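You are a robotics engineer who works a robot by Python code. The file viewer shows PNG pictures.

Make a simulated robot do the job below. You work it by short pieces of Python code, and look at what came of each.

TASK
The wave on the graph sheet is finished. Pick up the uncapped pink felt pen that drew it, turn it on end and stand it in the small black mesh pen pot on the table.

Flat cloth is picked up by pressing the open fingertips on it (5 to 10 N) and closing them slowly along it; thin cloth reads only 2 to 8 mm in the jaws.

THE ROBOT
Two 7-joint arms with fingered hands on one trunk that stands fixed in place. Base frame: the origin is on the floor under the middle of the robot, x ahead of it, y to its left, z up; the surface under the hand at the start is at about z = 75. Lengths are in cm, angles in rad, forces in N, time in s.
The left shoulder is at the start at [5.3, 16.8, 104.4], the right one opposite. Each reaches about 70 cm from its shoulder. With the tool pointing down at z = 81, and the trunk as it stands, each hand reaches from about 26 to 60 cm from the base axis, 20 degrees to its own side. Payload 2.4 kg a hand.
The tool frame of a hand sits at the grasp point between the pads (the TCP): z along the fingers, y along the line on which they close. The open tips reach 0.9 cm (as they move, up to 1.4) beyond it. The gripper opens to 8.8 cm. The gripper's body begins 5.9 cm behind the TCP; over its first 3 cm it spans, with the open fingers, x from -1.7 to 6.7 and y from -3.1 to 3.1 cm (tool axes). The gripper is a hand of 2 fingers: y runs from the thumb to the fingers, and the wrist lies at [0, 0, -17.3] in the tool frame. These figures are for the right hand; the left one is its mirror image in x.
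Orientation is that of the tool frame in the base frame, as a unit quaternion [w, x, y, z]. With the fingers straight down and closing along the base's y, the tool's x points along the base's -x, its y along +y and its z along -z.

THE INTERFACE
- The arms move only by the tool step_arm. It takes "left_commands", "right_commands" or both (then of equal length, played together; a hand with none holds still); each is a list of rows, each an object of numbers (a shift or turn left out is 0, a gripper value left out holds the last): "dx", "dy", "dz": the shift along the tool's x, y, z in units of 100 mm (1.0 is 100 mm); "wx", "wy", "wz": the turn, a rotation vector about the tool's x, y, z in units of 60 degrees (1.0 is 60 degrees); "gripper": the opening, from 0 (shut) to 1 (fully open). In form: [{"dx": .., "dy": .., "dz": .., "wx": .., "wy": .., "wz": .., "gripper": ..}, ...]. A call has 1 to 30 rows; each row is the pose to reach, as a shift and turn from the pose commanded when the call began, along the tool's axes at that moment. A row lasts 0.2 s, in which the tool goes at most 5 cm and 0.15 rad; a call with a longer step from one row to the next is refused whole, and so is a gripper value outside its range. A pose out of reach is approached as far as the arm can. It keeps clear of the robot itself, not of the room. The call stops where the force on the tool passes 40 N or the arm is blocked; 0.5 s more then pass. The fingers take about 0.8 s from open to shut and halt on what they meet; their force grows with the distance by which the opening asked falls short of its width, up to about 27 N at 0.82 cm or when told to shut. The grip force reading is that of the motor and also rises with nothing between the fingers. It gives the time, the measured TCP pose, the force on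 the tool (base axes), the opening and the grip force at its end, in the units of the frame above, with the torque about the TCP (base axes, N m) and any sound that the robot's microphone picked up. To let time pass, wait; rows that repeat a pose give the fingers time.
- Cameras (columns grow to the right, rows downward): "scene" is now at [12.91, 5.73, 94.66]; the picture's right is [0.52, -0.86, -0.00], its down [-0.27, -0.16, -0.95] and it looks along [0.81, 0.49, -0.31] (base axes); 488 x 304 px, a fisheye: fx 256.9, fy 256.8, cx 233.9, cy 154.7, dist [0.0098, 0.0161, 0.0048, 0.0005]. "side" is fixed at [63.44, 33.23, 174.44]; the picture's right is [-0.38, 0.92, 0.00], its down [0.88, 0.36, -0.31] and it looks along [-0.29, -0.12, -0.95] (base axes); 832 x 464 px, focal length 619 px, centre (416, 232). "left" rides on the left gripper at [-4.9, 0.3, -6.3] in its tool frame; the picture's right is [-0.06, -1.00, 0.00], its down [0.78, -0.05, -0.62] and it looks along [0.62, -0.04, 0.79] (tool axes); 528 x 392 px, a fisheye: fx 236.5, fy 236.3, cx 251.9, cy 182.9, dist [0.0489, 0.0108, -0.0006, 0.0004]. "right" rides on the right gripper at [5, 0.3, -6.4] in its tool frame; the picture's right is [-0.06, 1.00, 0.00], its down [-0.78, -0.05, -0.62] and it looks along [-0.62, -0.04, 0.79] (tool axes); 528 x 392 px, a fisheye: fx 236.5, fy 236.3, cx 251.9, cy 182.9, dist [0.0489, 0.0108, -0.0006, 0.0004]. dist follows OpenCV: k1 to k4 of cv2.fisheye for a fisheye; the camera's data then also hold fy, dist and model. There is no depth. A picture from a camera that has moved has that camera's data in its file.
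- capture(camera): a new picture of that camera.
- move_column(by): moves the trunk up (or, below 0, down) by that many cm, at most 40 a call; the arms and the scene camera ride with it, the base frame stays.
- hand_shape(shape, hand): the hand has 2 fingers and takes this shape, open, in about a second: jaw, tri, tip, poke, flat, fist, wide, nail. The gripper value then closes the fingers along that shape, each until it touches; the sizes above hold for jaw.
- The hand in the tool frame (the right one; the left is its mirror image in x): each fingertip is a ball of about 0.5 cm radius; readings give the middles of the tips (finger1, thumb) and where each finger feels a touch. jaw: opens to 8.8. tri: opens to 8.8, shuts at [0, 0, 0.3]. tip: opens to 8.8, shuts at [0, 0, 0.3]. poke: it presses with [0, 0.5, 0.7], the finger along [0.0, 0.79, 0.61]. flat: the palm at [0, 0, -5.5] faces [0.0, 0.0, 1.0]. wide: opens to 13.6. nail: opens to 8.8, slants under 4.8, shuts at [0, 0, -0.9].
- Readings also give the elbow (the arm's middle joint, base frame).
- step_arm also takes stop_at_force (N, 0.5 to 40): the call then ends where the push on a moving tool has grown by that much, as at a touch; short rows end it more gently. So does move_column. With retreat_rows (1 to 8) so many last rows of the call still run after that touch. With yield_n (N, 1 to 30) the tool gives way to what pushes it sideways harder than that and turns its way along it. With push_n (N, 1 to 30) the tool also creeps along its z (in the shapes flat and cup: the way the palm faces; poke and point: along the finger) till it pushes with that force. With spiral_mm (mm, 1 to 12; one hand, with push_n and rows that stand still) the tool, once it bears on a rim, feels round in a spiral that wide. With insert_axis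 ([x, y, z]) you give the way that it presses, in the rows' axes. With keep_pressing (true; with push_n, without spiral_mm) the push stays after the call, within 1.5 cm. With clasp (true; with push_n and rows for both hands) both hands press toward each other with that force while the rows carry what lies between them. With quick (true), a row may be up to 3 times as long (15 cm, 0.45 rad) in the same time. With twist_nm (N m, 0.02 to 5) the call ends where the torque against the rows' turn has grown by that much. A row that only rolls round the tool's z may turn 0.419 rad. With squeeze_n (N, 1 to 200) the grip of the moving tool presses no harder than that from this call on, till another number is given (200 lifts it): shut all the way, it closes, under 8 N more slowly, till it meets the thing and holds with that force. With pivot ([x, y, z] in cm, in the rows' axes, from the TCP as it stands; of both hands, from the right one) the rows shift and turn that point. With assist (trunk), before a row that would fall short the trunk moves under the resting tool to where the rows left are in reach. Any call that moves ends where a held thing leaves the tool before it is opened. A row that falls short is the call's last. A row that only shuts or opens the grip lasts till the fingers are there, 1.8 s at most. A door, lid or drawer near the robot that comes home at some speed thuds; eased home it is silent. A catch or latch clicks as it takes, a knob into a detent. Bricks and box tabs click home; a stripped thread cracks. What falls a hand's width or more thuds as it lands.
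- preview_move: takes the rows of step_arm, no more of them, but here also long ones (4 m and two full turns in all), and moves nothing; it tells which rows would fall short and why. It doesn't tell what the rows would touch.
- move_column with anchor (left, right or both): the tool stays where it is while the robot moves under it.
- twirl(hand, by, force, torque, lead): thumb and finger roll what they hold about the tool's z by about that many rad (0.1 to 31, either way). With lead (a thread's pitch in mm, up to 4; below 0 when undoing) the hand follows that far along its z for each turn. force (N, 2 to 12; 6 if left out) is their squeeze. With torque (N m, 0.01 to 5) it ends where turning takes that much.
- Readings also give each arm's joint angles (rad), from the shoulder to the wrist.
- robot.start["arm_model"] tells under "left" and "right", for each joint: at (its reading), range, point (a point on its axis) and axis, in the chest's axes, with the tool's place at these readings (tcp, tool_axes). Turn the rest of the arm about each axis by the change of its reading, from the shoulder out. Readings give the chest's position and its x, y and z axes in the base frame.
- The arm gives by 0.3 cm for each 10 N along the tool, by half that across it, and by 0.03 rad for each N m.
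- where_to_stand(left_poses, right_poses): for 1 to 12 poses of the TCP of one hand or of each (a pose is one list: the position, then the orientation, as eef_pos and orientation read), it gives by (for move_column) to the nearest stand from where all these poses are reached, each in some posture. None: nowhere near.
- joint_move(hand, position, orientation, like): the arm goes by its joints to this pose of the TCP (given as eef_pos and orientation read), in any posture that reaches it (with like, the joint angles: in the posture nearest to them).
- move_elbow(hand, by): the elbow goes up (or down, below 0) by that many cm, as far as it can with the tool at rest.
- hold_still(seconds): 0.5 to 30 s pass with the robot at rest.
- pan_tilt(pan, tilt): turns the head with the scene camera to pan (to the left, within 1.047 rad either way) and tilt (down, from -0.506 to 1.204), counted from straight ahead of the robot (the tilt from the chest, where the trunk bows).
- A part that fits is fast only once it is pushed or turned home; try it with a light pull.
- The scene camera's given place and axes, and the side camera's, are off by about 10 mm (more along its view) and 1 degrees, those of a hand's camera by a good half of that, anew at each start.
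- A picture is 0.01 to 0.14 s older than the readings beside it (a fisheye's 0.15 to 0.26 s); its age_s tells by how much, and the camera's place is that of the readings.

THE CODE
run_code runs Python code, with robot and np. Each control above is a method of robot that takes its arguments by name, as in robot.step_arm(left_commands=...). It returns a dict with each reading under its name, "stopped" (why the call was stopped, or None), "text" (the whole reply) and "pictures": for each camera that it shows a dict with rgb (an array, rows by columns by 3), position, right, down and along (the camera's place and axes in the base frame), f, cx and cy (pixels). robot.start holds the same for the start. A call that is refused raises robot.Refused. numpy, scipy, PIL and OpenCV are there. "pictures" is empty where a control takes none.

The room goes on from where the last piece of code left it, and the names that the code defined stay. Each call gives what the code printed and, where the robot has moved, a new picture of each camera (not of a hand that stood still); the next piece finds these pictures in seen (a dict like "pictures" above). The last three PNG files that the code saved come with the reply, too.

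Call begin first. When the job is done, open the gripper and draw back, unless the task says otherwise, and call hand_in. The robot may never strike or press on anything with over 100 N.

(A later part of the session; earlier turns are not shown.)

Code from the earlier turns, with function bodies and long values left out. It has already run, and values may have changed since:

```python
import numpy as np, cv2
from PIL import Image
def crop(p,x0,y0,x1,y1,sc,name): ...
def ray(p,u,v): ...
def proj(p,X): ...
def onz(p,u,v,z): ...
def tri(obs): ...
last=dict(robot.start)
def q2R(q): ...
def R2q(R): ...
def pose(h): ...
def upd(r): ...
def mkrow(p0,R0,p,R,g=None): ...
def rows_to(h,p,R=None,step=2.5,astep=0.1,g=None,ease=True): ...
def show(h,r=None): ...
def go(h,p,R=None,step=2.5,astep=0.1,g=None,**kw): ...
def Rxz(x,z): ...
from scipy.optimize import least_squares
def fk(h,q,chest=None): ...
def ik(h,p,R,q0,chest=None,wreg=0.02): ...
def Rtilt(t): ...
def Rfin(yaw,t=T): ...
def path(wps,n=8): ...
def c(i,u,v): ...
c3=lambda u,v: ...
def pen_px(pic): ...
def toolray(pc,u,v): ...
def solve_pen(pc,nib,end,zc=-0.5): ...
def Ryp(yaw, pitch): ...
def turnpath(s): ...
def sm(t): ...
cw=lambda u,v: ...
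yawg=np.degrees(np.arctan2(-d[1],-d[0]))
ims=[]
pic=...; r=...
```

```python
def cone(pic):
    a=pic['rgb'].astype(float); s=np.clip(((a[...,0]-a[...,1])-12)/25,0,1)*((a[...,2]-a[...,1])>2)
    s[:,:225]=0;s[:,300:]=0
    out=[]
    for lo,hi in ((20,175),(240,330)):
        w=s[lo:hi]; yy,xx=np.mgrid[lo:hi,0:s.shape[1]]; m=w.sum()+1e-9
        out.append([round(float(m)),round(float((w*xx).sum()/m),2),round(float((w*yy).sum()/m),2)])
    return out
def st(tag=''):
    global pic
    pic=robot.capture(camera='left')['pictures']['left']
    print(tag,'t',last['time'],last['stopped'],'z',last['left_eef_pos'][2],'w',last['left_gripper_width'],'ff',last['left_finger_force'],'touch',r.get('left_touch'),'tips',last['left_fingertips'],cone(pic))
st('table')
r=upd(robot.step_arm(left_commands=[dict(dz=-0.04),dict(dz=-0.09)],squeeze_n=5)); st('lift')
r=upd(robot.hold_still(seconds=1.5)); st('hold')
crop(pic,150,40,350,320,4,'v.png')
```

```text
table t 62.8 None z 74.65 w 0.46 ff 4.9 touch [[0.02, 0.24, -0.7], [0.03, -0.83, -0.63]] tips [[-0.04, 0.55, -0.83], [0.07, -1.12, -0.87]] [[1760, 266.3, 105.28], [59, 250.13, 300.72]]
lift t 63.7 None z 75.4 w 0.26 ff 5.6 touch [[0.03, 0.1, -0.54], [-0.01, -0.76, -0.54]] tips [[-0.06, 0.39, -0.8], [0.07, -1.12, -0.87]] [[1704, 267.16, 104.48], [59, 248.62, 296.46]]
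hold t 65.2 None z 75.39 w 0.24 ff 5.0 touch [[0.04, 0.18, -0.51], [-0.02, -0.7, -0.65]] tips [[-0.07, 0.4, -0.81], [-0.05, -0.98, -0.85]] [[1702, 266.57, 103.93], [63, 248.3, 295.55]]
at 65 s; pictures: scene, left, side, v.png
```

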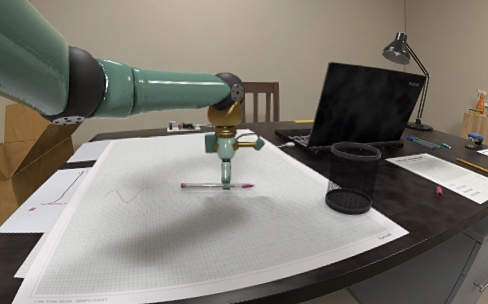

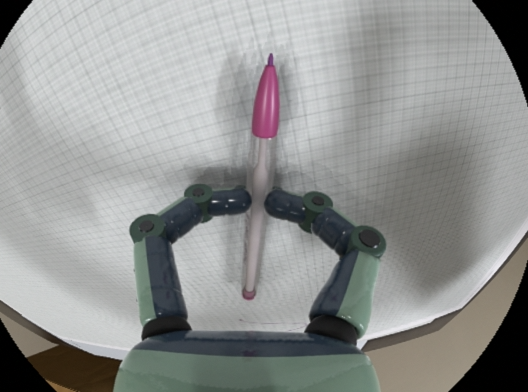

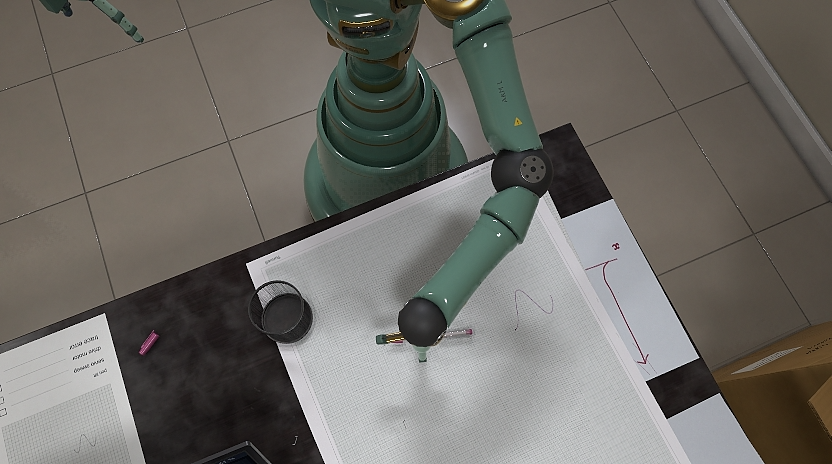

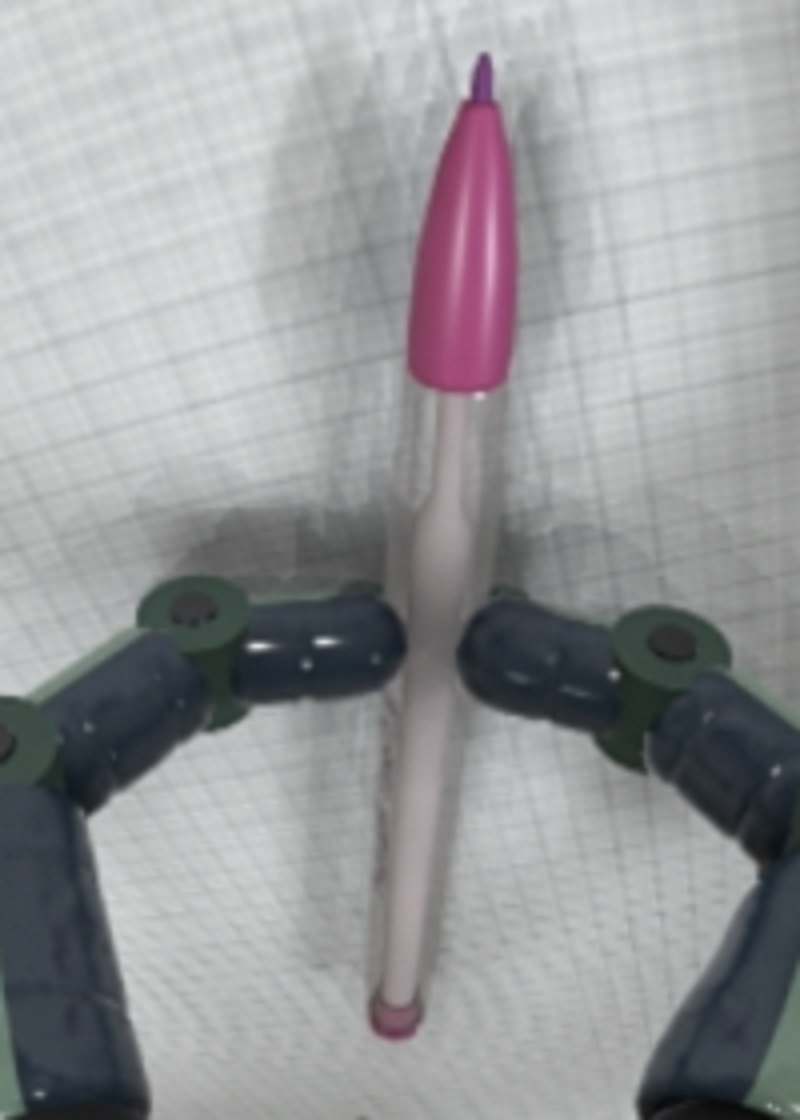

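```python
def wiggle(n=12,a=0.2,w=0.08):
    return [dict(dx=a*np.sin(2*np.pi*i/n),dy=0.5*a*np.sin(2*np.pi*i/n),wz=w*np.sin(2*np.pi*i/n)) for i in range(1,n+1)]
for k in range(3):
    r=upd(robot.step_arm(left_commands=wiggle())); st('wig%d'%k)
    if r['stopped']: break
crop(pic,150,40,350,320,4,'v.png')
```

```text
wig0 t 68.0 None z 75.55 w 0.23 ff 5.3 touch [[0.01, 0.08, -0.47], [0.0, -0.71, -0.5]] tips [[-0.03, 0.4, -0.8], [0.05, -1.06, -0.94]] [[1432, 264.61, 133.26], [38, 247.91, 300.31]]
wig1 t 70.8 None z 75.56 w 0.23 ff 4.9 touch [[0.01, 0.06, -0.48], [0.02, -0.67, -0.51]] tips [[-0.03, 0.4, -0.8], [0.05, -1.06, -0.94]] [[1442, 264.61, 133.24], [44, 247.92, 300.29]]
wig2 t 73.6 None z 75.59 w 0.23 ff 4.6 touch [[0.0, 0.1, -0.44], [0.04, -0.69, -0.48]] tips [[-0.03, 0.4, -0.8], [0.05, -1.06, -0.94]] [[1438, 264.63, 133.24], [40, 247.91, 300.27]]
at 74 s; pictures: scene, side, v.png
```

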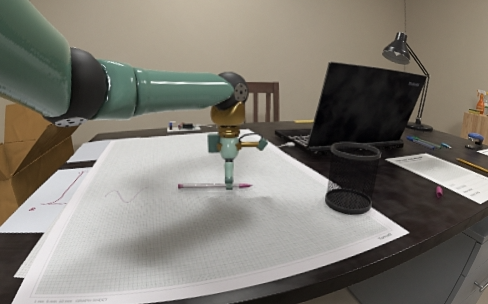

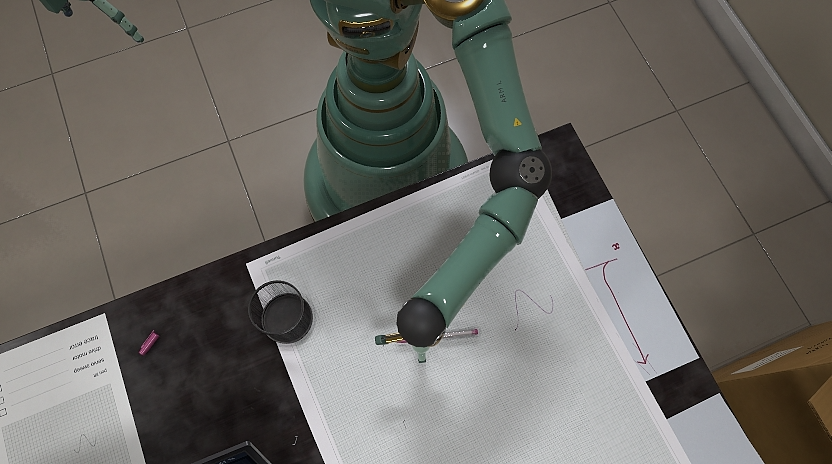

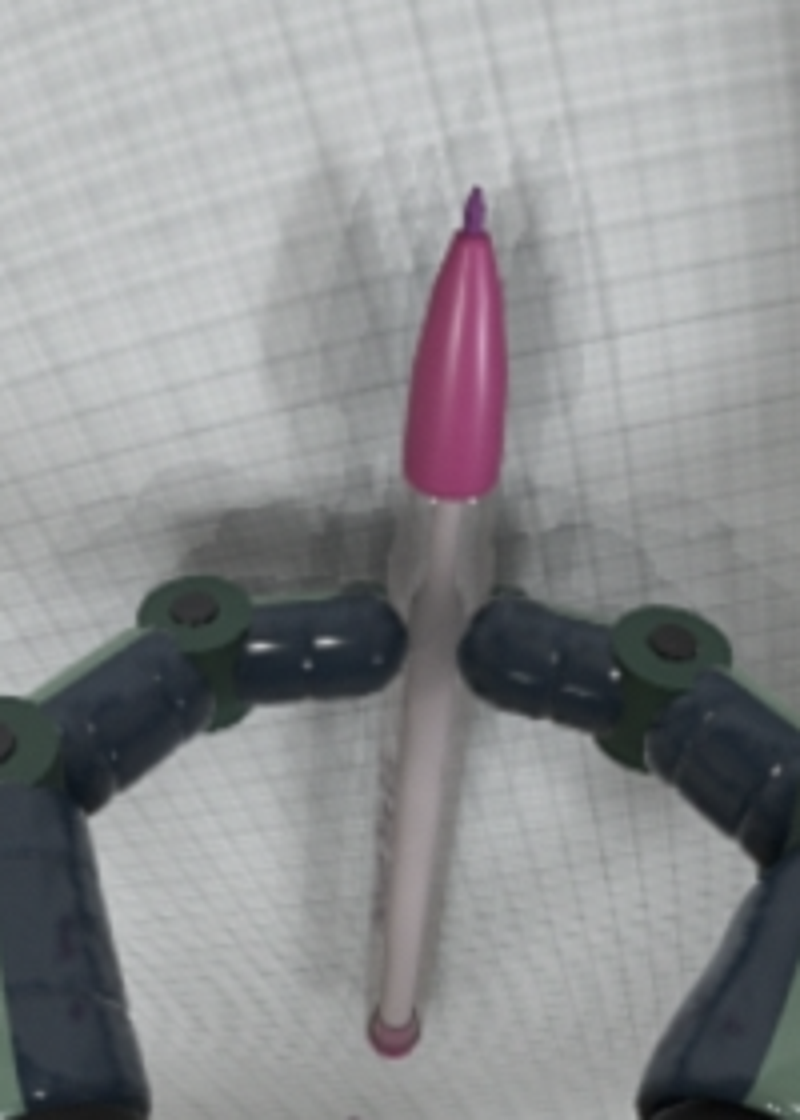

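```python
pB,RB=pose('left')
Lr=10.3
def raise_pose(pitch,clear=0.6):
    R=Ryp(yawg,pitch); t=np.radians(pitch)
    z=75.0+0.42+clear+Lr*np.sin(t)-0.45*np.cos(t)
    return np.array([pB[0],pB[1],z]),R
q=np.array(last['left_joint angles'])
for pt in (0,15,30,45,60,75,90):
    p_,R_=raise_pose(pt); q,e=ik('left',p_,R_,q); pts=fk('left',q)[2]; print(pt,p_.round(1),q.round(2),round(e,2),pts[3].round(0),pts[5].round(0))
def stage(a,b,n=10):
    global r
    p0,R0=pose('left')
    rows=[mkrow(p0,R0,*raise_pose(a+(b-a)*sm(i/n))) for i in range(1,n+1)]
    pv=robot.preview_move(left_commands=rows)['text']; assert 'every row is in reach' in pv,pv
    r=upd(robot.step_arm(left_commands=rows)); st('pitch %d'%b)
stage(0,12,7)
c0=cone(pic)
if abs(c0[0][2]-133.2)<2 and abs(c0[1][2]-300.3)<2: stage(12,25,7)
crop(pic,150,40,350,320,4,'v.png')
```

```text
0 [49.1 28.8 75.6] [ 1.21  0.76 -1.13  1.11  1.22 -1.5   0.79] 0.0 [25. 33. 96.] [49. 29. 93.]
15 [49.1 28.8 78.3] [ 1.15  0.88 -0.99  1.22  1.41 -1.4   0.72] 0.0 [22. 36. 96.] [47. 33. 95.]
30 [49.1 28.8 80.8] [ 1.06  0.97 -0.86  1.26  1.62 -1.3   0.6 ] 0.0 [20. 38. 96.] [45. 36. 96.]
45 [49.1 28.8 83. ] [ 0.94  1.01 -0.71  1.25  1.85 -1.22  0.45] 0.0 [18. 39. 95.] [43. 40. 95.]
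60 [49.1 28.8 84.7] [ 0.82  1.   -0.55  1.2   2.08 -1.19  0.28] 0.0 [17. 39. 94.] [42. 42. 93.]
75 [49.1 28.8 85.9] [ 0.71  0.93 -0.4   1.12  2.27 -1.23  0.1 ] 0.0 [17. 38. 92.] [41. 43. 90.]
90 [49.1 28.8 86.3] [ 0.67  0.82 -0.28  0.98  2.42 -1.32 -0.06] 0.0 [17. 36. 90.] [41. 44. 86.]
pitch 12 t 75.4 None z 77.69 w 0.2 ff 5.2 touch [[0.07, 0.06, -0.44], [-0.03, -0.7, -0.5]] tips [[-0.03, 0.4, -0.8], [0.05, -1.06, -0.94]] [[1426, 264.63, 133.21], [53, 248.05, 299.79]]
pitch 25 t 77.2 None z 80.05 w 0.2 ff 4.3 touch [[-0.05, 0.01, -0.52], [0.04, -0.69, -0.57]] tips [[-0.03, 0.4, -0.8], [0.05, -1.06, -0.94]] [[1425, 264.85, 132.88], [70, 247.95, 299.79]]
at 77 s; pictures: scene, left, side, v.png
```

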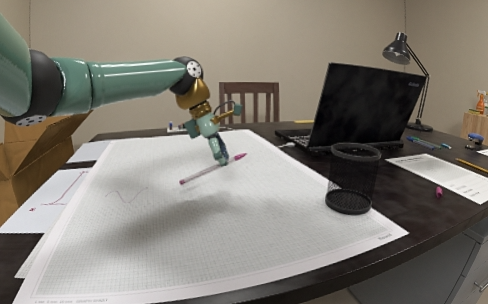

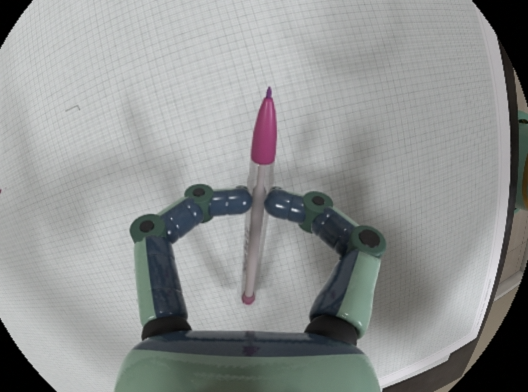

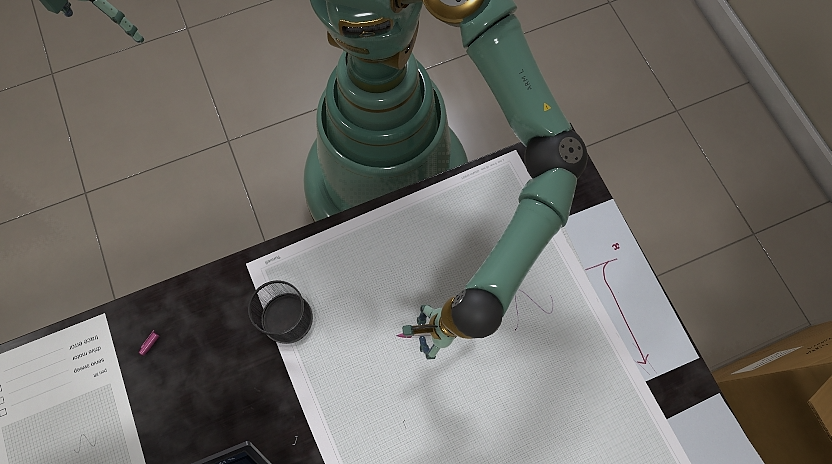

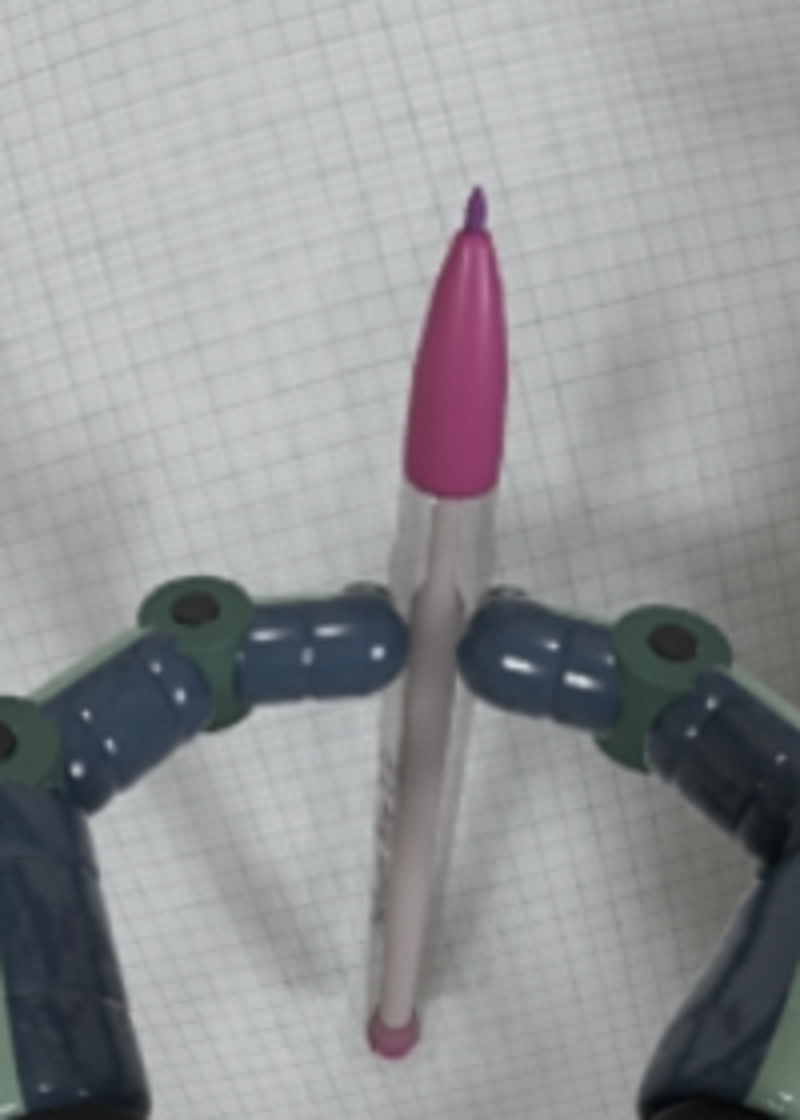

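```python
def ok():
    c0=cone(pic); return (not last['stopped']) and abs(c0[0][2]-133)<3 and abs(c0[1][2]-300)<3 and last['left_gripper_width']>0.12
U=[]
stage(25,50,8); U.append(pic)
if ok(): stage(50,78,8); U.append(pic)
show('left')
crop(pic,150,40,350,320,4,'v.png')
Image.fromarray(U[0]['rgb']).resize((1056,784),Image.BICUBIC).save('u0.png')
```

```text
pitch 50 t 79.1 None z 83.39 w 0.18 ff 4.9 touch [[-0.01, 0.06, -0.59], [-0.01, -0.6, -0.58]] tips [[-0.03, 0.4, -0.8], [0.05, -1.06, -0.94]] [[1403, 265.53, 132.8], [57, 248.58, 298.17]]
pitch 78 t 81.2 None z 86.15 w 0.16 ff 5.0 touch [[0.01, 0.09, -0.49], [0.0, -0.73, -0.61]] tips [[-0.03, 0.4, -0.8], [0.05, -1.06, -0.94]] [[1455, 266.08, 129.59], [50, 248.82, 297.66]]
left t 81.2 stop None pos [49.04, 28.69, 86.15] q [0.54, 0.399, 0.668, -0.32] F [0.4, -0.1, 0.1] w 0.16 ff 5.0 
   j [0.695, 0.942, -0.415, 1.133, 2.351, -1.208, 0.058] elbow [16.47, 38.1, 92.09] tips [[-0.03, 0.4, -0.8], [0.05, -1.06, -0.94]]
at 81 s; pictures: scene, left, side, v.png, u0.png
```

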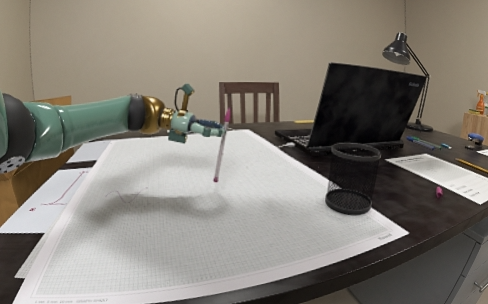

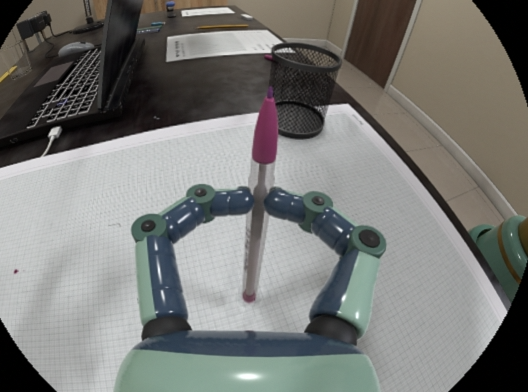

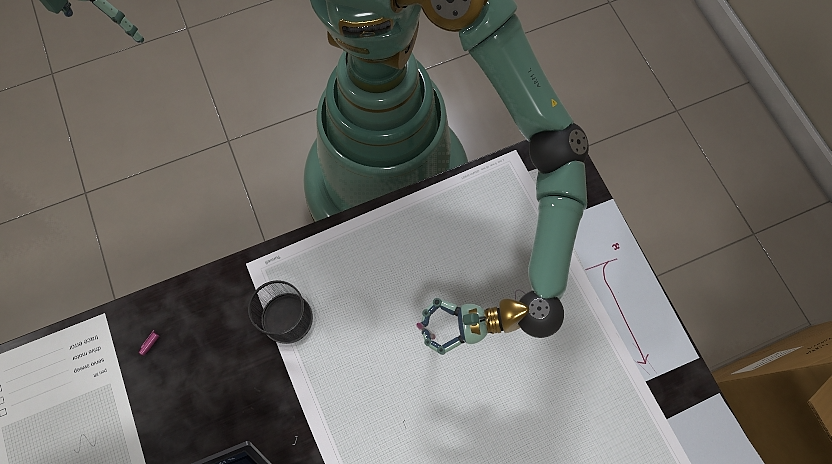

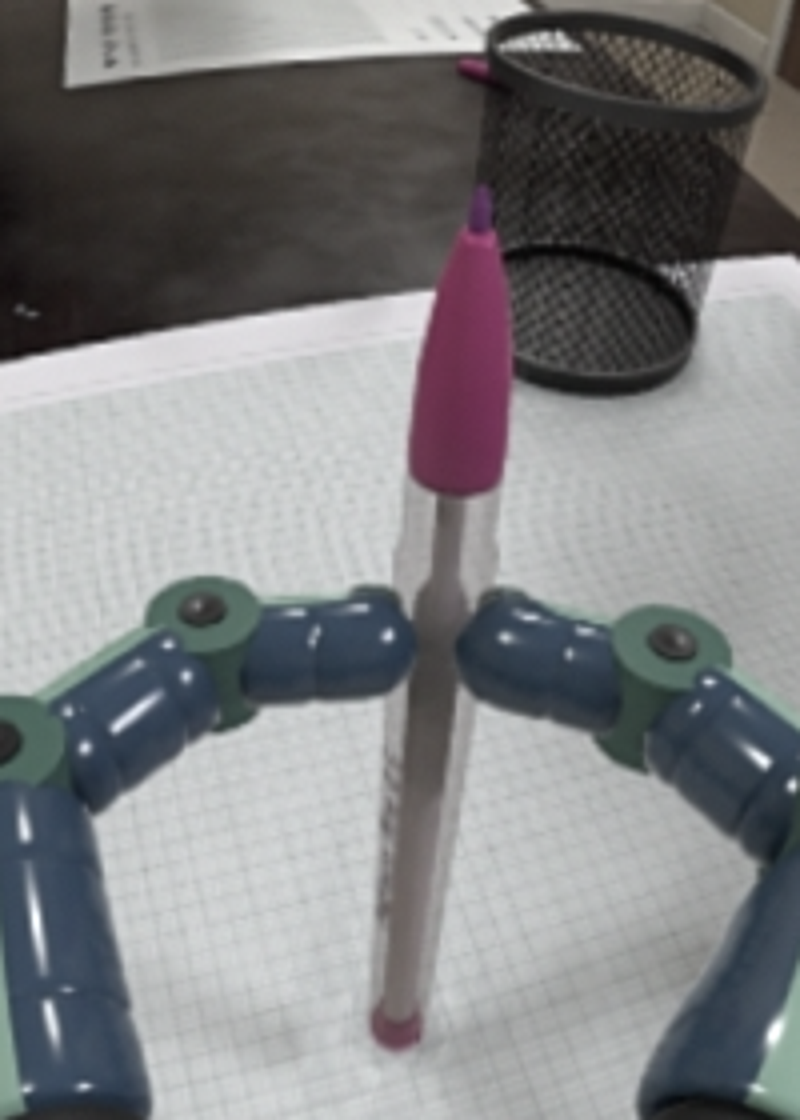

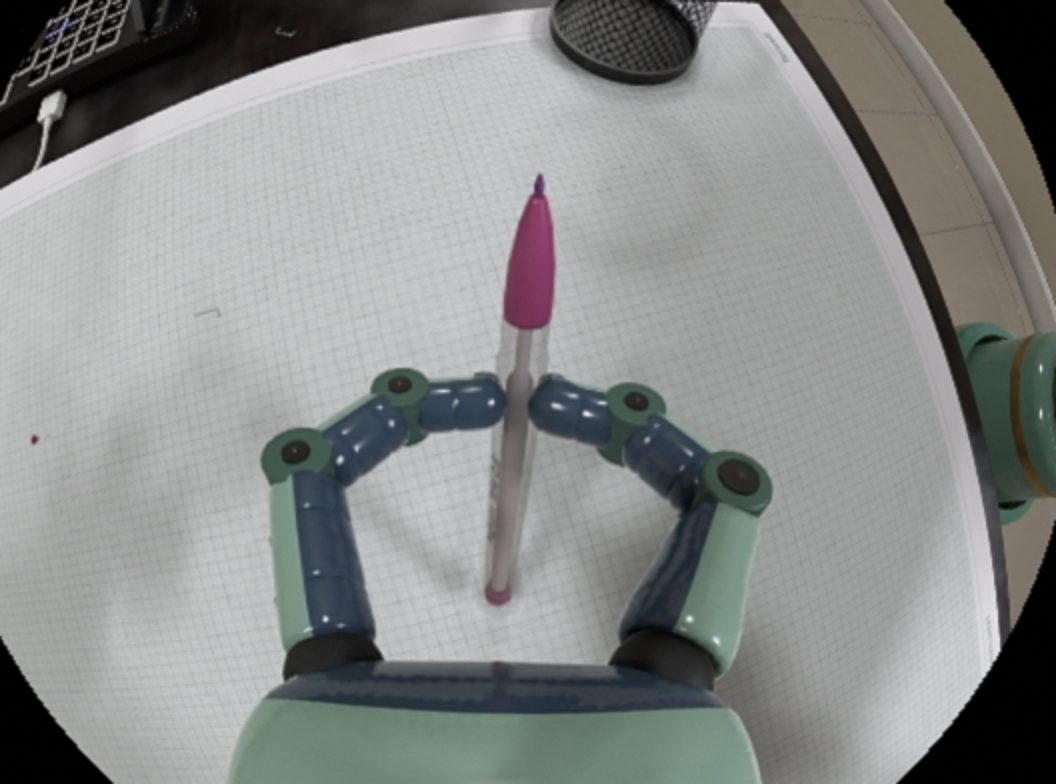

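```python
L=seen['left'];S=seen['side'];SC=seen['scene']
crop(L,255,30,355,150,8,'a.png')
crop(SC,315,130,395,225,10,'b.png')
crop(S,240,270,325,355,10,'c.png')
```

```text
at 81 s; pictures: a.png, b.png, c.png
```

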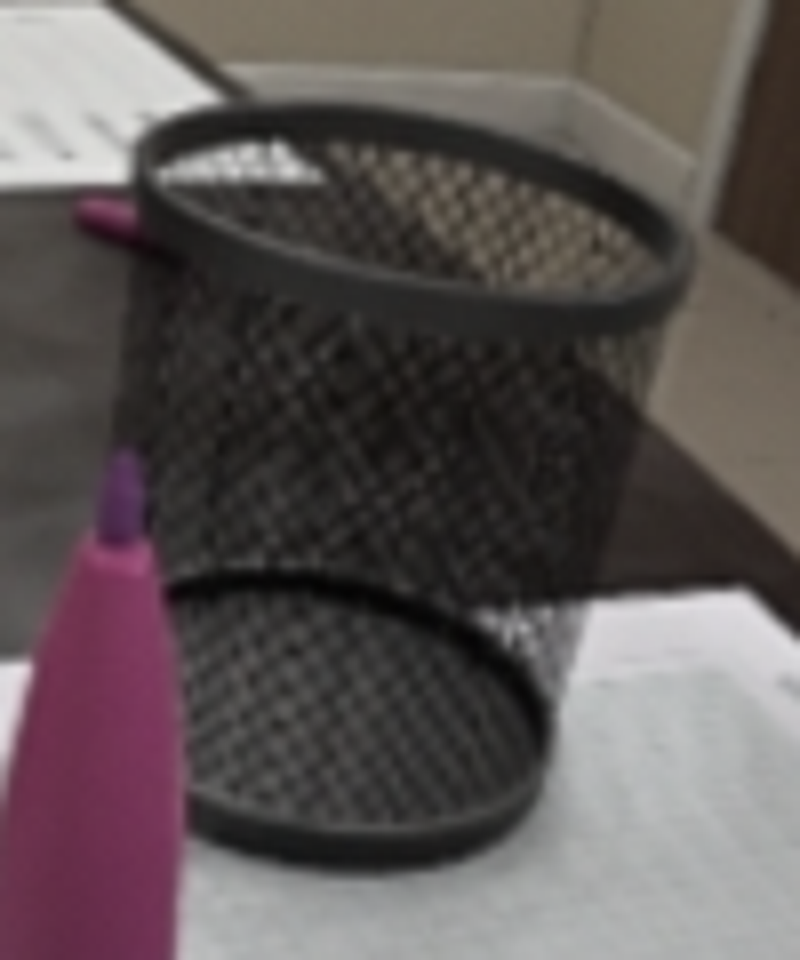

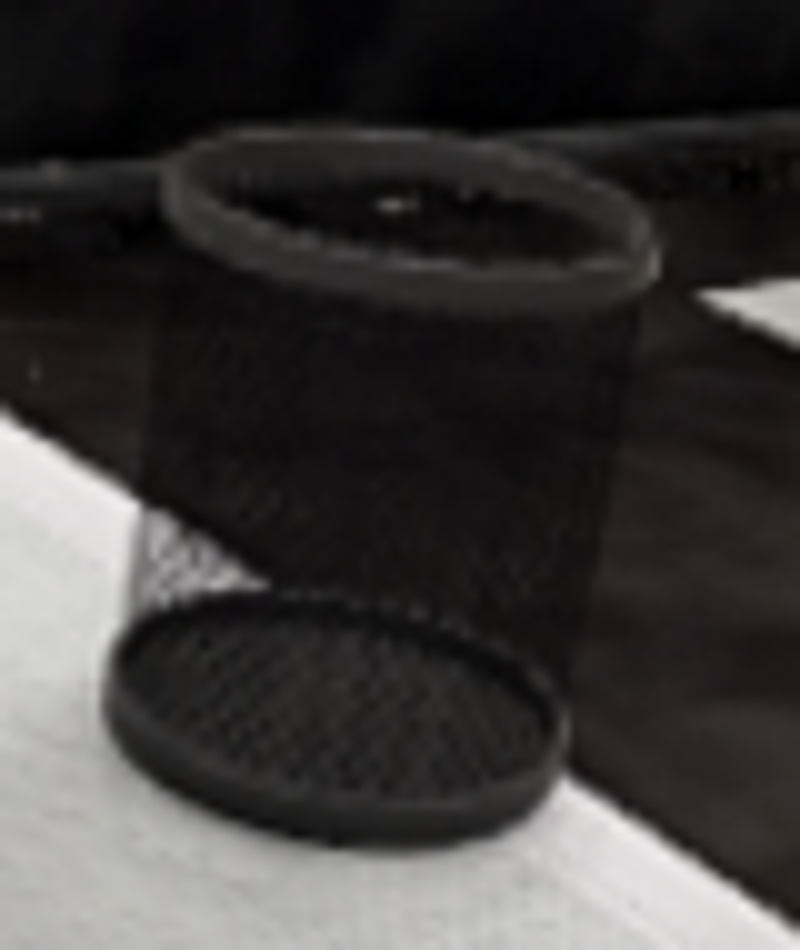

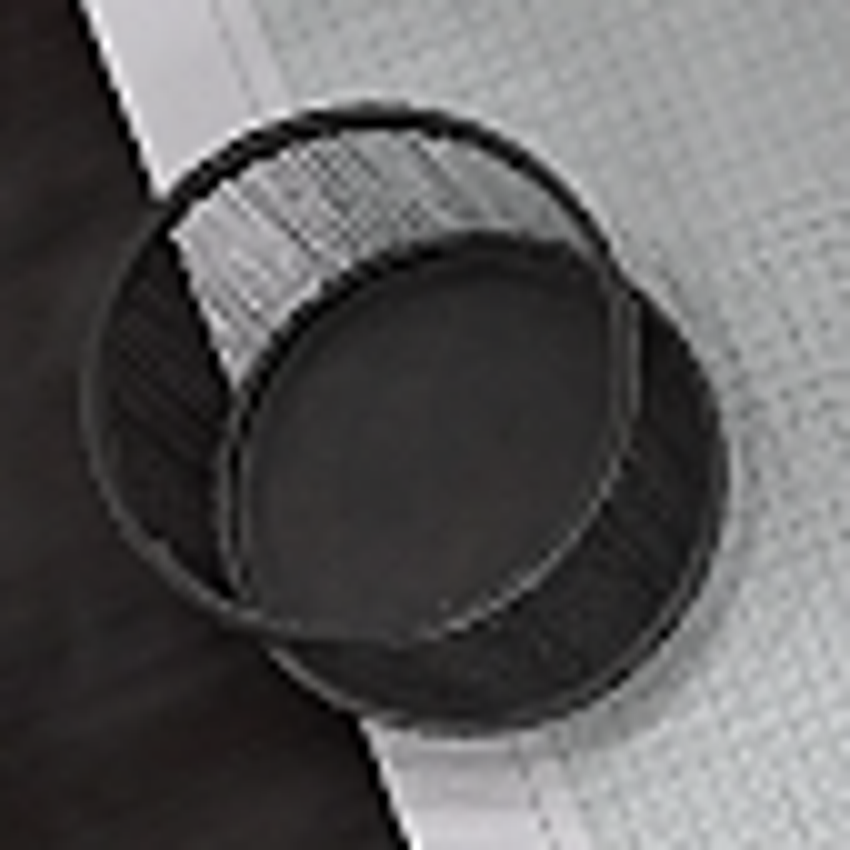

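```python
def px(x0,y0,sc,pts): return [(x0+(u+.5)/sc-.5,y0+(v+.5)/sc-.5) for u,v in pts]
rimL=px(255,30,8,[(136,160),(200,108),(300,100),(450,122),(600,175),(692,250),(620,305),(500,300),(350,272),(220,228)])
baseL=px(255,30,8,[(210,842),(370,872),(480,850),(545,785)])
rimC=px(315,130,10,[(163,175),(230,128),(350,123),(500,148),(620,195),(658,250),(560,275),(400,262),(250,228)])
baseC=px(315,130,10,[(103,715),(180,795),(300,840),(400,852),(520,825),(568,760)])
rimS=px(240,270,10,[(82,390),(160,205),(370,103),(560,180),(635,370),(560,565),(370,648),(160,570)])
def circ_res(p,pts,cx,cy,z,rad):
    th=np.linspace(0,2*np.pi,361); C=np.array([proj(p,[cx+rad*np.cos(t),cy+rad*np.sin(t),z]) for t in th])
    return [np.min(np.linalg.norm(C-np.array(q),axis=1)) for q in pts]
for name,p_,rim,base in (('left',L,rimL,baseL),('scene',SC,rimC,baseC)):
    s=least_squares(lambda x:np.r_[circ_res(p_,rim,x[0],x[1],x[2],x[3]),circ_res(p_,base,x[0],x[1],75.0,x[3])],[53.7,8.3,84.3,4.1],diff_step=1e-3); print(name,s.x,np.abs(s.fun).mean())
s=least_squares(lambda x:circ_res(S,rimS,x[0],x[1],84.3,x[2]),[54.7,7.3,4.1],diff_step=1e-3); print('side',s.x,np.abs(s.fun).mean())
p,R=pose('left')
print('pen end tool',[R.T@(tri(o)[0]-p) for o in ([(L,248.8,298),(SC,215.5,180)],)], 'nib',R.T@(tri([(L,270.5,86.5),(S,417,325),(SC,228.5,107)])[0]-p))
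nibW=p+R@np.array([-3.2,-0.35,-0.35]); print('nib in side',proj(S,nibW),'scene',proj(SC,nibW),'end in scene',proj(SC,p+R@np.array([10.2,-0.35,-0.2])))
print(solve_pen(L,(270.5,86.5),(248.8,298),-0.4))
```

```text
left [53.722  8.108 84.004  3.805] 0.3426876112197026
scene [52.733  7.579 84.192  4.045] 0.36505047341493996
side [54.693  7.236  4.064] 0.35250038295195
pen end tool [array([10.225, -0.396,  0.304])] nib [-3.179  0.087  0.079]
nib in side [422.877 318.765] scene [229.074 106.045] end in scene [214.778 178.699]
(array([-3.57 , -0.09 , -0.725]), array([ 9.774, -0.305,  0.489]), np.float64(5.19678376438426))
at 81 s; pictures: none, as the robot has not moved
```

```python
potC=np.array([53.6,7.8]); RIM=84.3
eT=np.array([10.0,-0.35,0.35])
p0,R0=pose('left'); e0=p0+R0@eT; print('end now',e0)
def S_(t): t=np.clip(t,0,1); return t*t*(3-2*t)
ends=[]
for i in range(1,12):
    xy=e0[:2]+(potC-e0[:2])*S_(i/11); z=e0[2]+(RIM+2.5-e0[2])*S_(i/6.5)
    ends.append(np.r_[xy,z])
ends+=[np.r_[potC,RIM+dz] for dz in (2.2,1.0,-0.6,-2.0,-3.0)]
for e in ends: print(e.round(1),round(np.linalg.norm(e[:2]-potC),1))
rows=[mkrow(p0,R0,e-R0@eT,R0) for e in ends]
q=np.array(last['left_joint angles'])
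for e in ends[::3]:
    q,er=ik('left',e-R0@eT,R0,q); print(q.round(2),round(er,2),fk('left',q)[2][3].round(0))
pv=robot.preview_move(left_commands=rows)['text']; print(pv)
if 'every row is in reach' in pv:
    r=upd(robot.step_arm(left_commands=rows)); st('carry'); show('left')
```

```text
end now [47.917 30.098 76.301]
[48.  29.6 77. ] 22.5
[48.4 28.2 78.7] 21.0
[49.  26.  80.9] 18.8
[49.6 23.4 83.3] 16.1
[50.4 20.5 85.4] 13.1
[51.1 17.4 86.6] 9.9
[51.9 14.5 86.8] 6.9
[52.6 11.9 86.8] 4.2
[53.1  9.7 86.8] 2.0
[53.5  8.3 86.8] 0.5
[53.6  7.8 86.8] 0.0
[53.6  7.8 86.5] 0.0
[53.6  7.8 85.3] 0.0
[53.6  7.8 83.7] 0.0
[53.6  7.8 82.3] 0.0
[53.6  7.8 81.3] 0.0
[ 0.71  0.94 -0.42  1.14  2.34 -1.2   0.08] 0.0 [17. 38. 92.]
[ 0.82  0.95 -0.49  1.4   2.24 -1.01  0.37] 0.0 [18. 38. 93.]
[ 1.01  0.82 -0.65  1.52  2.02 -0.84  0.66] 0.0 [22. 35. 94.]
[ 1.1   0.68 -0.76  1.5   1.88 -0.75  0.78] 0.0 [25. 32. 94.]
[ 1.07  0.66 -0.77  1.48  1.87 -0.73  0.74] 0.0 [25. 32. 93.]
[ 0.98  0.63 -0.75  1.43  1.9  -0.72  0.61] 0.0 [24. 31. 91.]
every row is in reach
left fingertips at the last pose, as now bent (base frame): [[54.8, 7.2, 91.4], [53.5, 6.6, 91.4]]
carry t 84.9 None z 91.17 w 0.15 ff 5.2 touch [[-0.04, 0.03, -0.54], [0.04, -0.73, -0.61]] tips [[-0.03, 0.4, -0.8], [0.05, -1.06, -0.94]] [[1639, 262.7, 133.75], [66, 248.69, 296.36]]
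left t 84.9 stop None pos [54.72, 6.3, 91.17] q [0.54, 0.4, 0.668, -0.32] F [-0.4, 0.1, -0.2] w 0.15 ff 5.2 
   j [1.011, 0.66, -0.806, 1.459, 1.937, -0.674, 0.623] elbow [23.94, 31.96, 91.55] tips [[-0.03, 0.4, -0.8], [0.05, -1.06, -0.94]]
at 85 s; pictures: scene, left, side
```

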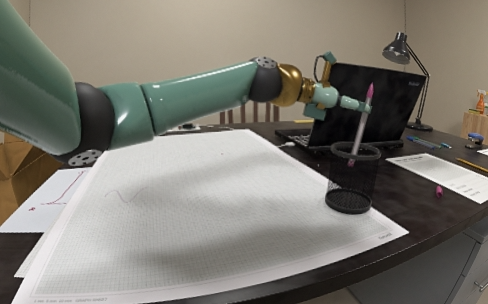

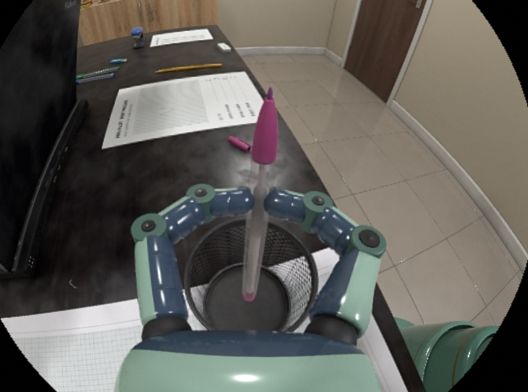

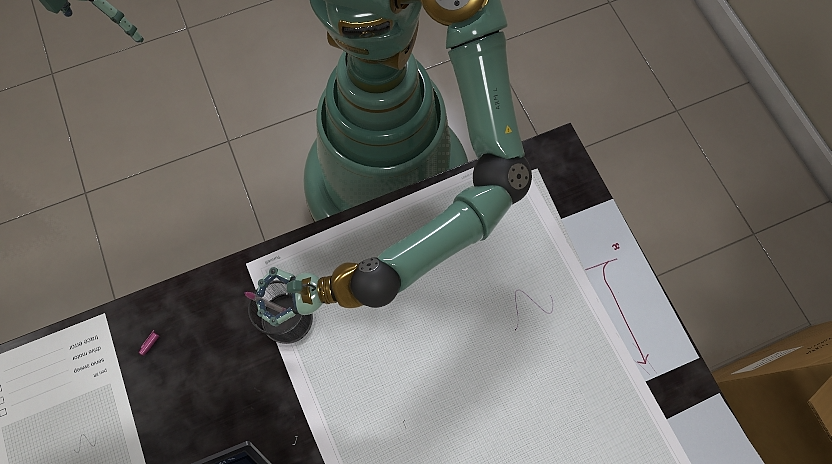

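```python
L=seen['left'];SC=seen['scene']
crop(L,170,200,335,345,6,'a.png')
crop(SC,270,45,400,225,6,'b.png')
p,R=pose('left')
im=np.array(Image.open('a.png'))
for z,rad in ((RIM,4.0),(75.3,3.8)):
    for t in np.linspace(0,2*np.pi,60):
        u,v=(proj(L,[potC[0]+rad*np.cos(t),potC[1]+rad*np.sin(t),z])+.5-[170,200])*6; cv2.circle(im,(int(u),int(v)),3,(255,255,0),-1)
Image.fromarray(im).save('a.png')
im=np.array(Image.open('b.png'))
for zt in (0,-3,-6,-9,-12):
  for xt in (0,2,4):
    u,v=(proj(SC,p+R@np.array([xt,0,zt]))+.5-[270,45])*6; cv2.circle(im,(int(u),int(v)),3,(255,255,0),-1)
Image.fromarray(im).save('b.png')
```

```text
at 85 s; pictures: a.png, b.png
```

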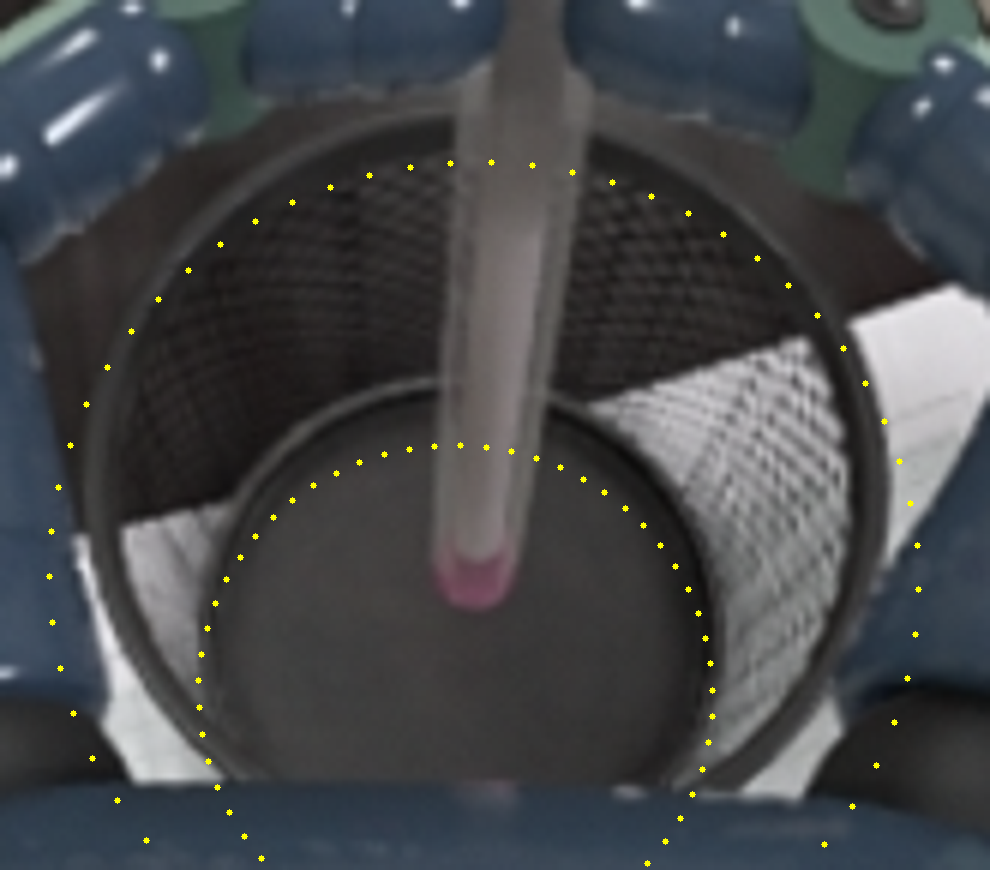

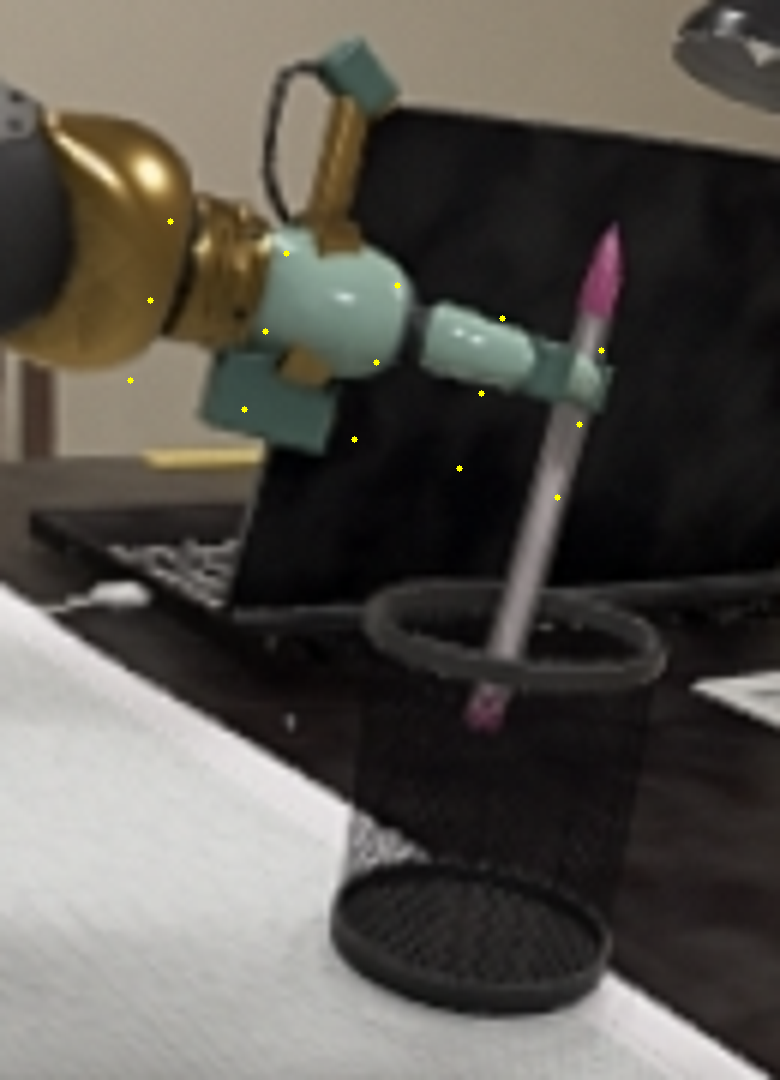

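```python
rim2=px(170,200,6,[(85,490),(125,325),(270,168),(440,108),(600,130),(760,222),(858,350),(890,500),(850,660),(770,778),(112,650),(200,778)])
base2=px(170,200,6,[(198,620),(235,490),(330,403),(430,377),(560,393),(660,470),(718,600)])
for rad in (3.8,3.9,4.0,4.1):
    s=least_squares(lambda x:circ_res(L,rim2,x[0],x[1],x[2],rad),[53.9,7.2,84.0],diff_step=1e-3); 
    s2=least_squares(lambda x:circ_res(L,base2,x[0],x[1],x[2],rad),[53.9,7.2,75.5],diff_step=1e-3)
    print(rad,s.x,np.abs(s.fun).mean().round(2),s2.x,np.abs(s2.fun).mean().round(2))
print('pen',solve_pen(L,(270.5,86.5),(249,296.4),-0.4))
print('end',tri([(L,249,296.4),(SC,270+485/6,45+715/6)]), p+R@eT)
h=np.array([np.cos(np.radians(yawg)),np.sin(np.radians(yawg))])
```

```text
3.8 [53.972  7.12  84.318] 0.65 [54.039  6.986 76.064] 0.31
3.9 [54.002  7.036 84.   ] 0.64 [54.103  6.85  75.436] 0.32
4.0 [54.039  6.928 83.654] 0.64 [54.139  6.752 74.871] 0.32
4.1 [54.077  6.824 83.288] 0.66 [54.099  6.762 74.643] 0.41
pen (array([-3.463, -0.116, -0.728]), array([ 9.876, -0.323,  0.535]), np.float64(5.4068168513639385))
end (array([53.694,  7.814, 81.233]), [0.3, 0.3]) [53.605  7.72  81.322]
at 85 s; pictures: none, as the robot has not moved
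```

```python
potC=np.array([53.9,7.2]); Rp=Ryp(yawg,73)
xy=potC+2.9*h
rows=rows_to('left',np.r_[xy,86.2],Rp,step=0.8,astep=0.02)
print(robot.preview_move(left_commands=rows)['text'])
r=go('left',np.r_[xy,86.2],Rp,step=0.8,astep=0.02,stop_at_force=4); st('low')
if not r['stopped']:
    r=go('left',np.r_[xy,84.7],Rp,step=0.12,stop_at_force=1.5); st('touch')
crop(robot.capture(camera='scene')['pictures']['scene'],270,75,400,225,6,'b.png')
```

```text
every row is in reach
left fingertips at the last pose, as now bent (base frame): [[55.4, 5.6, 86.5], [54.1, 4.9, 86.5]]
left t 87.5 stop None pos [55.45, 4.78, 86.15] q [0.512, 0.407, 0.692, -0.307] F [0.2, 0.4, 0.5] w 0.15 ff 5.2 
   j [0.99, 0.581, -0.857, 1.353, 1.88, -0.668, 0.588] elbow [24.23, 29.74, 90.37] tips [[-0.03, 0.4, -0.8], [0.05, -1.06, -0.94]]
low t 87.5 None z 86.15 w 0.15 ff 5.2 touch [[-0.03, 0.02, -0.52], [0.0, -0.66, -0.6]] tips [[-0.03, 0.4, -0.8], [0.05, -1.06, -0.94]] [[1717, 261.76, 129.04], [66, 249.01, 296.0]]
left t 90.5 stop None pos [55.13, 4.36, 84.82] q [0.514, 0.409, 0.691, -0.304] F [0.7, 1.1, 1.2] w 0.15 ff 4.5 
   j [0.956, 0.567, -0.848, 1.34, 1.88, -0.658, 0.545] elbow [24.13, 29.53, 89.91] tips [[-0.03, 0.4, -0.8], [-0.02, -1.03, -0.86]]
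touch t 90.5 None z 84.82 w 0.15 ff 4.5 touch [[0.0, 0.1, -0.44], [0.05, -0.7, -0.54]] tips [[-0.03, 0.4, -0.8], [-0.02, -1.03, -0.86]] [[1719, 260.96, 127.39], [35, 249.13, 296.17]]
at 91 s; pictures: scene, left, side, b.png
```

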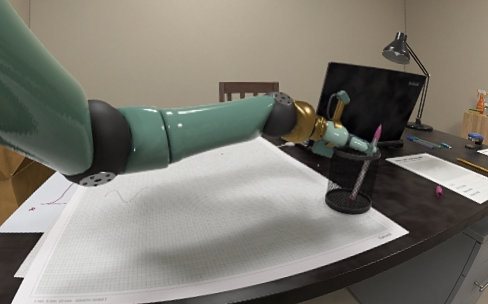

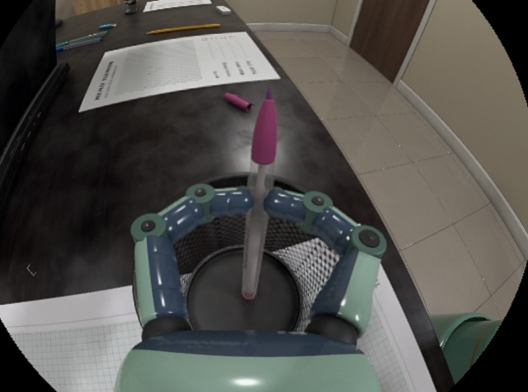

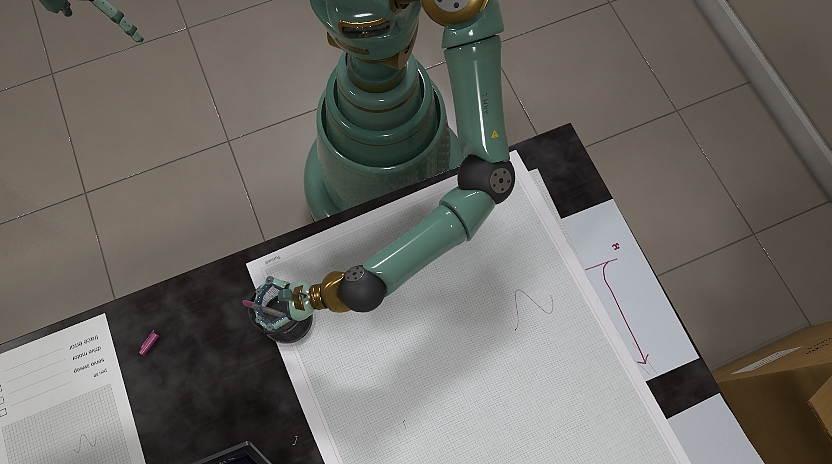

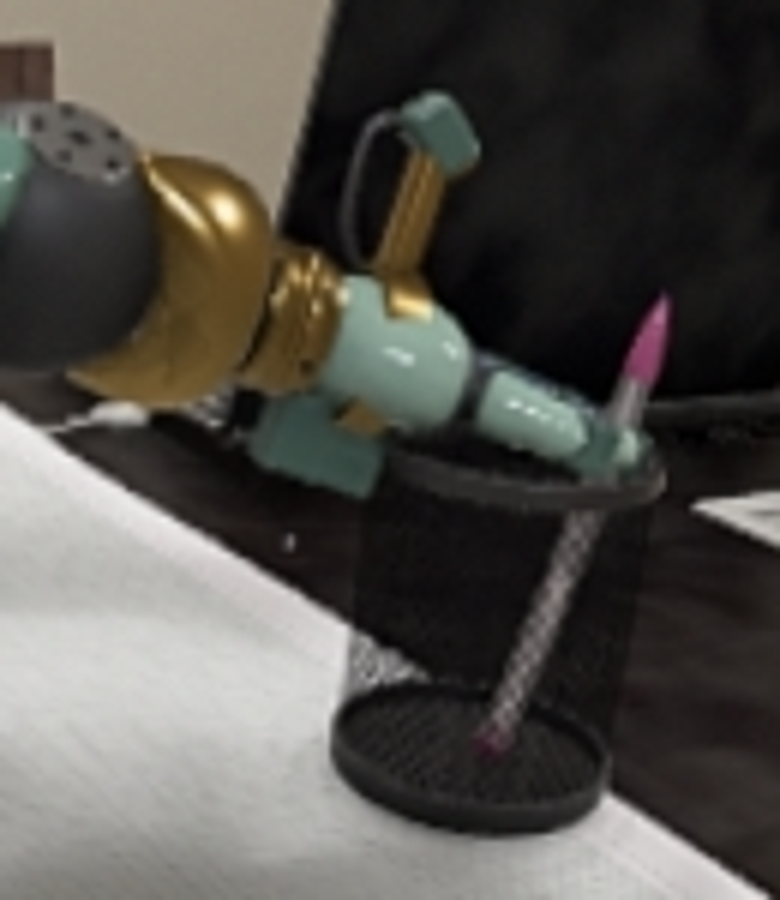

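```python
r=upd(robot.hold_still(seconds=0.6)); print(r['left_contact_force'],r.get('left_mean force'))
r=upd(robot.step_arm(left_commands=[dict(gripper=g) for g in (0.07,0.11,0.15,0.17,0.17,0.17)])); st('open'); print(r['text'])
crop(robot.capture(camera='scene')['pictures']['scene'],270,75,400,225,6,'b.png')
```

```text
[0.5, 1.2, 1.4] [0.29, 0.34, -0.27]
open t 93.6 None z 84.79 w 1.5 ff 0.1 touch [[0.52, 3.16, -1.73], None] tips [[0.06, 0.95, -1.14], [-0.11, -1.25, -1.16]] [[1491, 278.67, 120.71], [32, 250.6, 295.97]]
time: 93.6
left_eef_pos: [55.13, 4.38, 84.79]
left_orientation: [0.514, 0.409, 0.69, -0.304]
left_contact_force: [0.0, 0.2, 0.6]
left_mean force: [0.07, 0.22, 0.76]
left_moment: [-0.02, -0.01, 0.02]
left_gripper_width: 1.5
left_finger_force: 0.1
left_shape: nail
left_fingertips: [[0.06, 0.95, -1.14], [-0.11, -1.25, -1.16]]
left_touch: [[0.52, 3.16, -1.73], -]
left_joint angles: [0.958, 0.567, -0.848, 1.34, 1.88, -0.658, 0.546]
left_elbow: [24.13, 29.53, 89.91]
right_eef_pos: [33.02, -20.18, 111.81]
right_orientation: [-0.001, -0.001, 1.0, -0.001]
right_contact_force: [0.3, -0.6, -0.4]
right_mean force: [-0.03, 0.05, 0.07]
right_moment: [0.01, -0.01, -0.01]
right_gripper_width: 8.79
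right_finger_force: 0.2
right_shape: jaw
right_fingertips: [[-0.07, 4.9, 0.41], [-0.01, -5.0, 0.33]]
right_joint angles: [2.552, 0.93, -1.724, 1.778, 2.199, -1.974, -0.632]
right_elbow: [17.6, -36.92, 118.07]
left joints allow a turn about the tool's z of: [3.491, -2.967]
trunk travel left (down, up): [-27.7, 57.3]
chest position: [3.49, 0.06, 104.71]
chest axes: [[0.9911, 0.0, -0.1329], [0.0, 1.0, 0.0003], [0.1329, -0.0003, 0.9911]]
head pan, tilt: [0.543, 0.316]
at 94 s; pictures: scene, left, side, b.png
```

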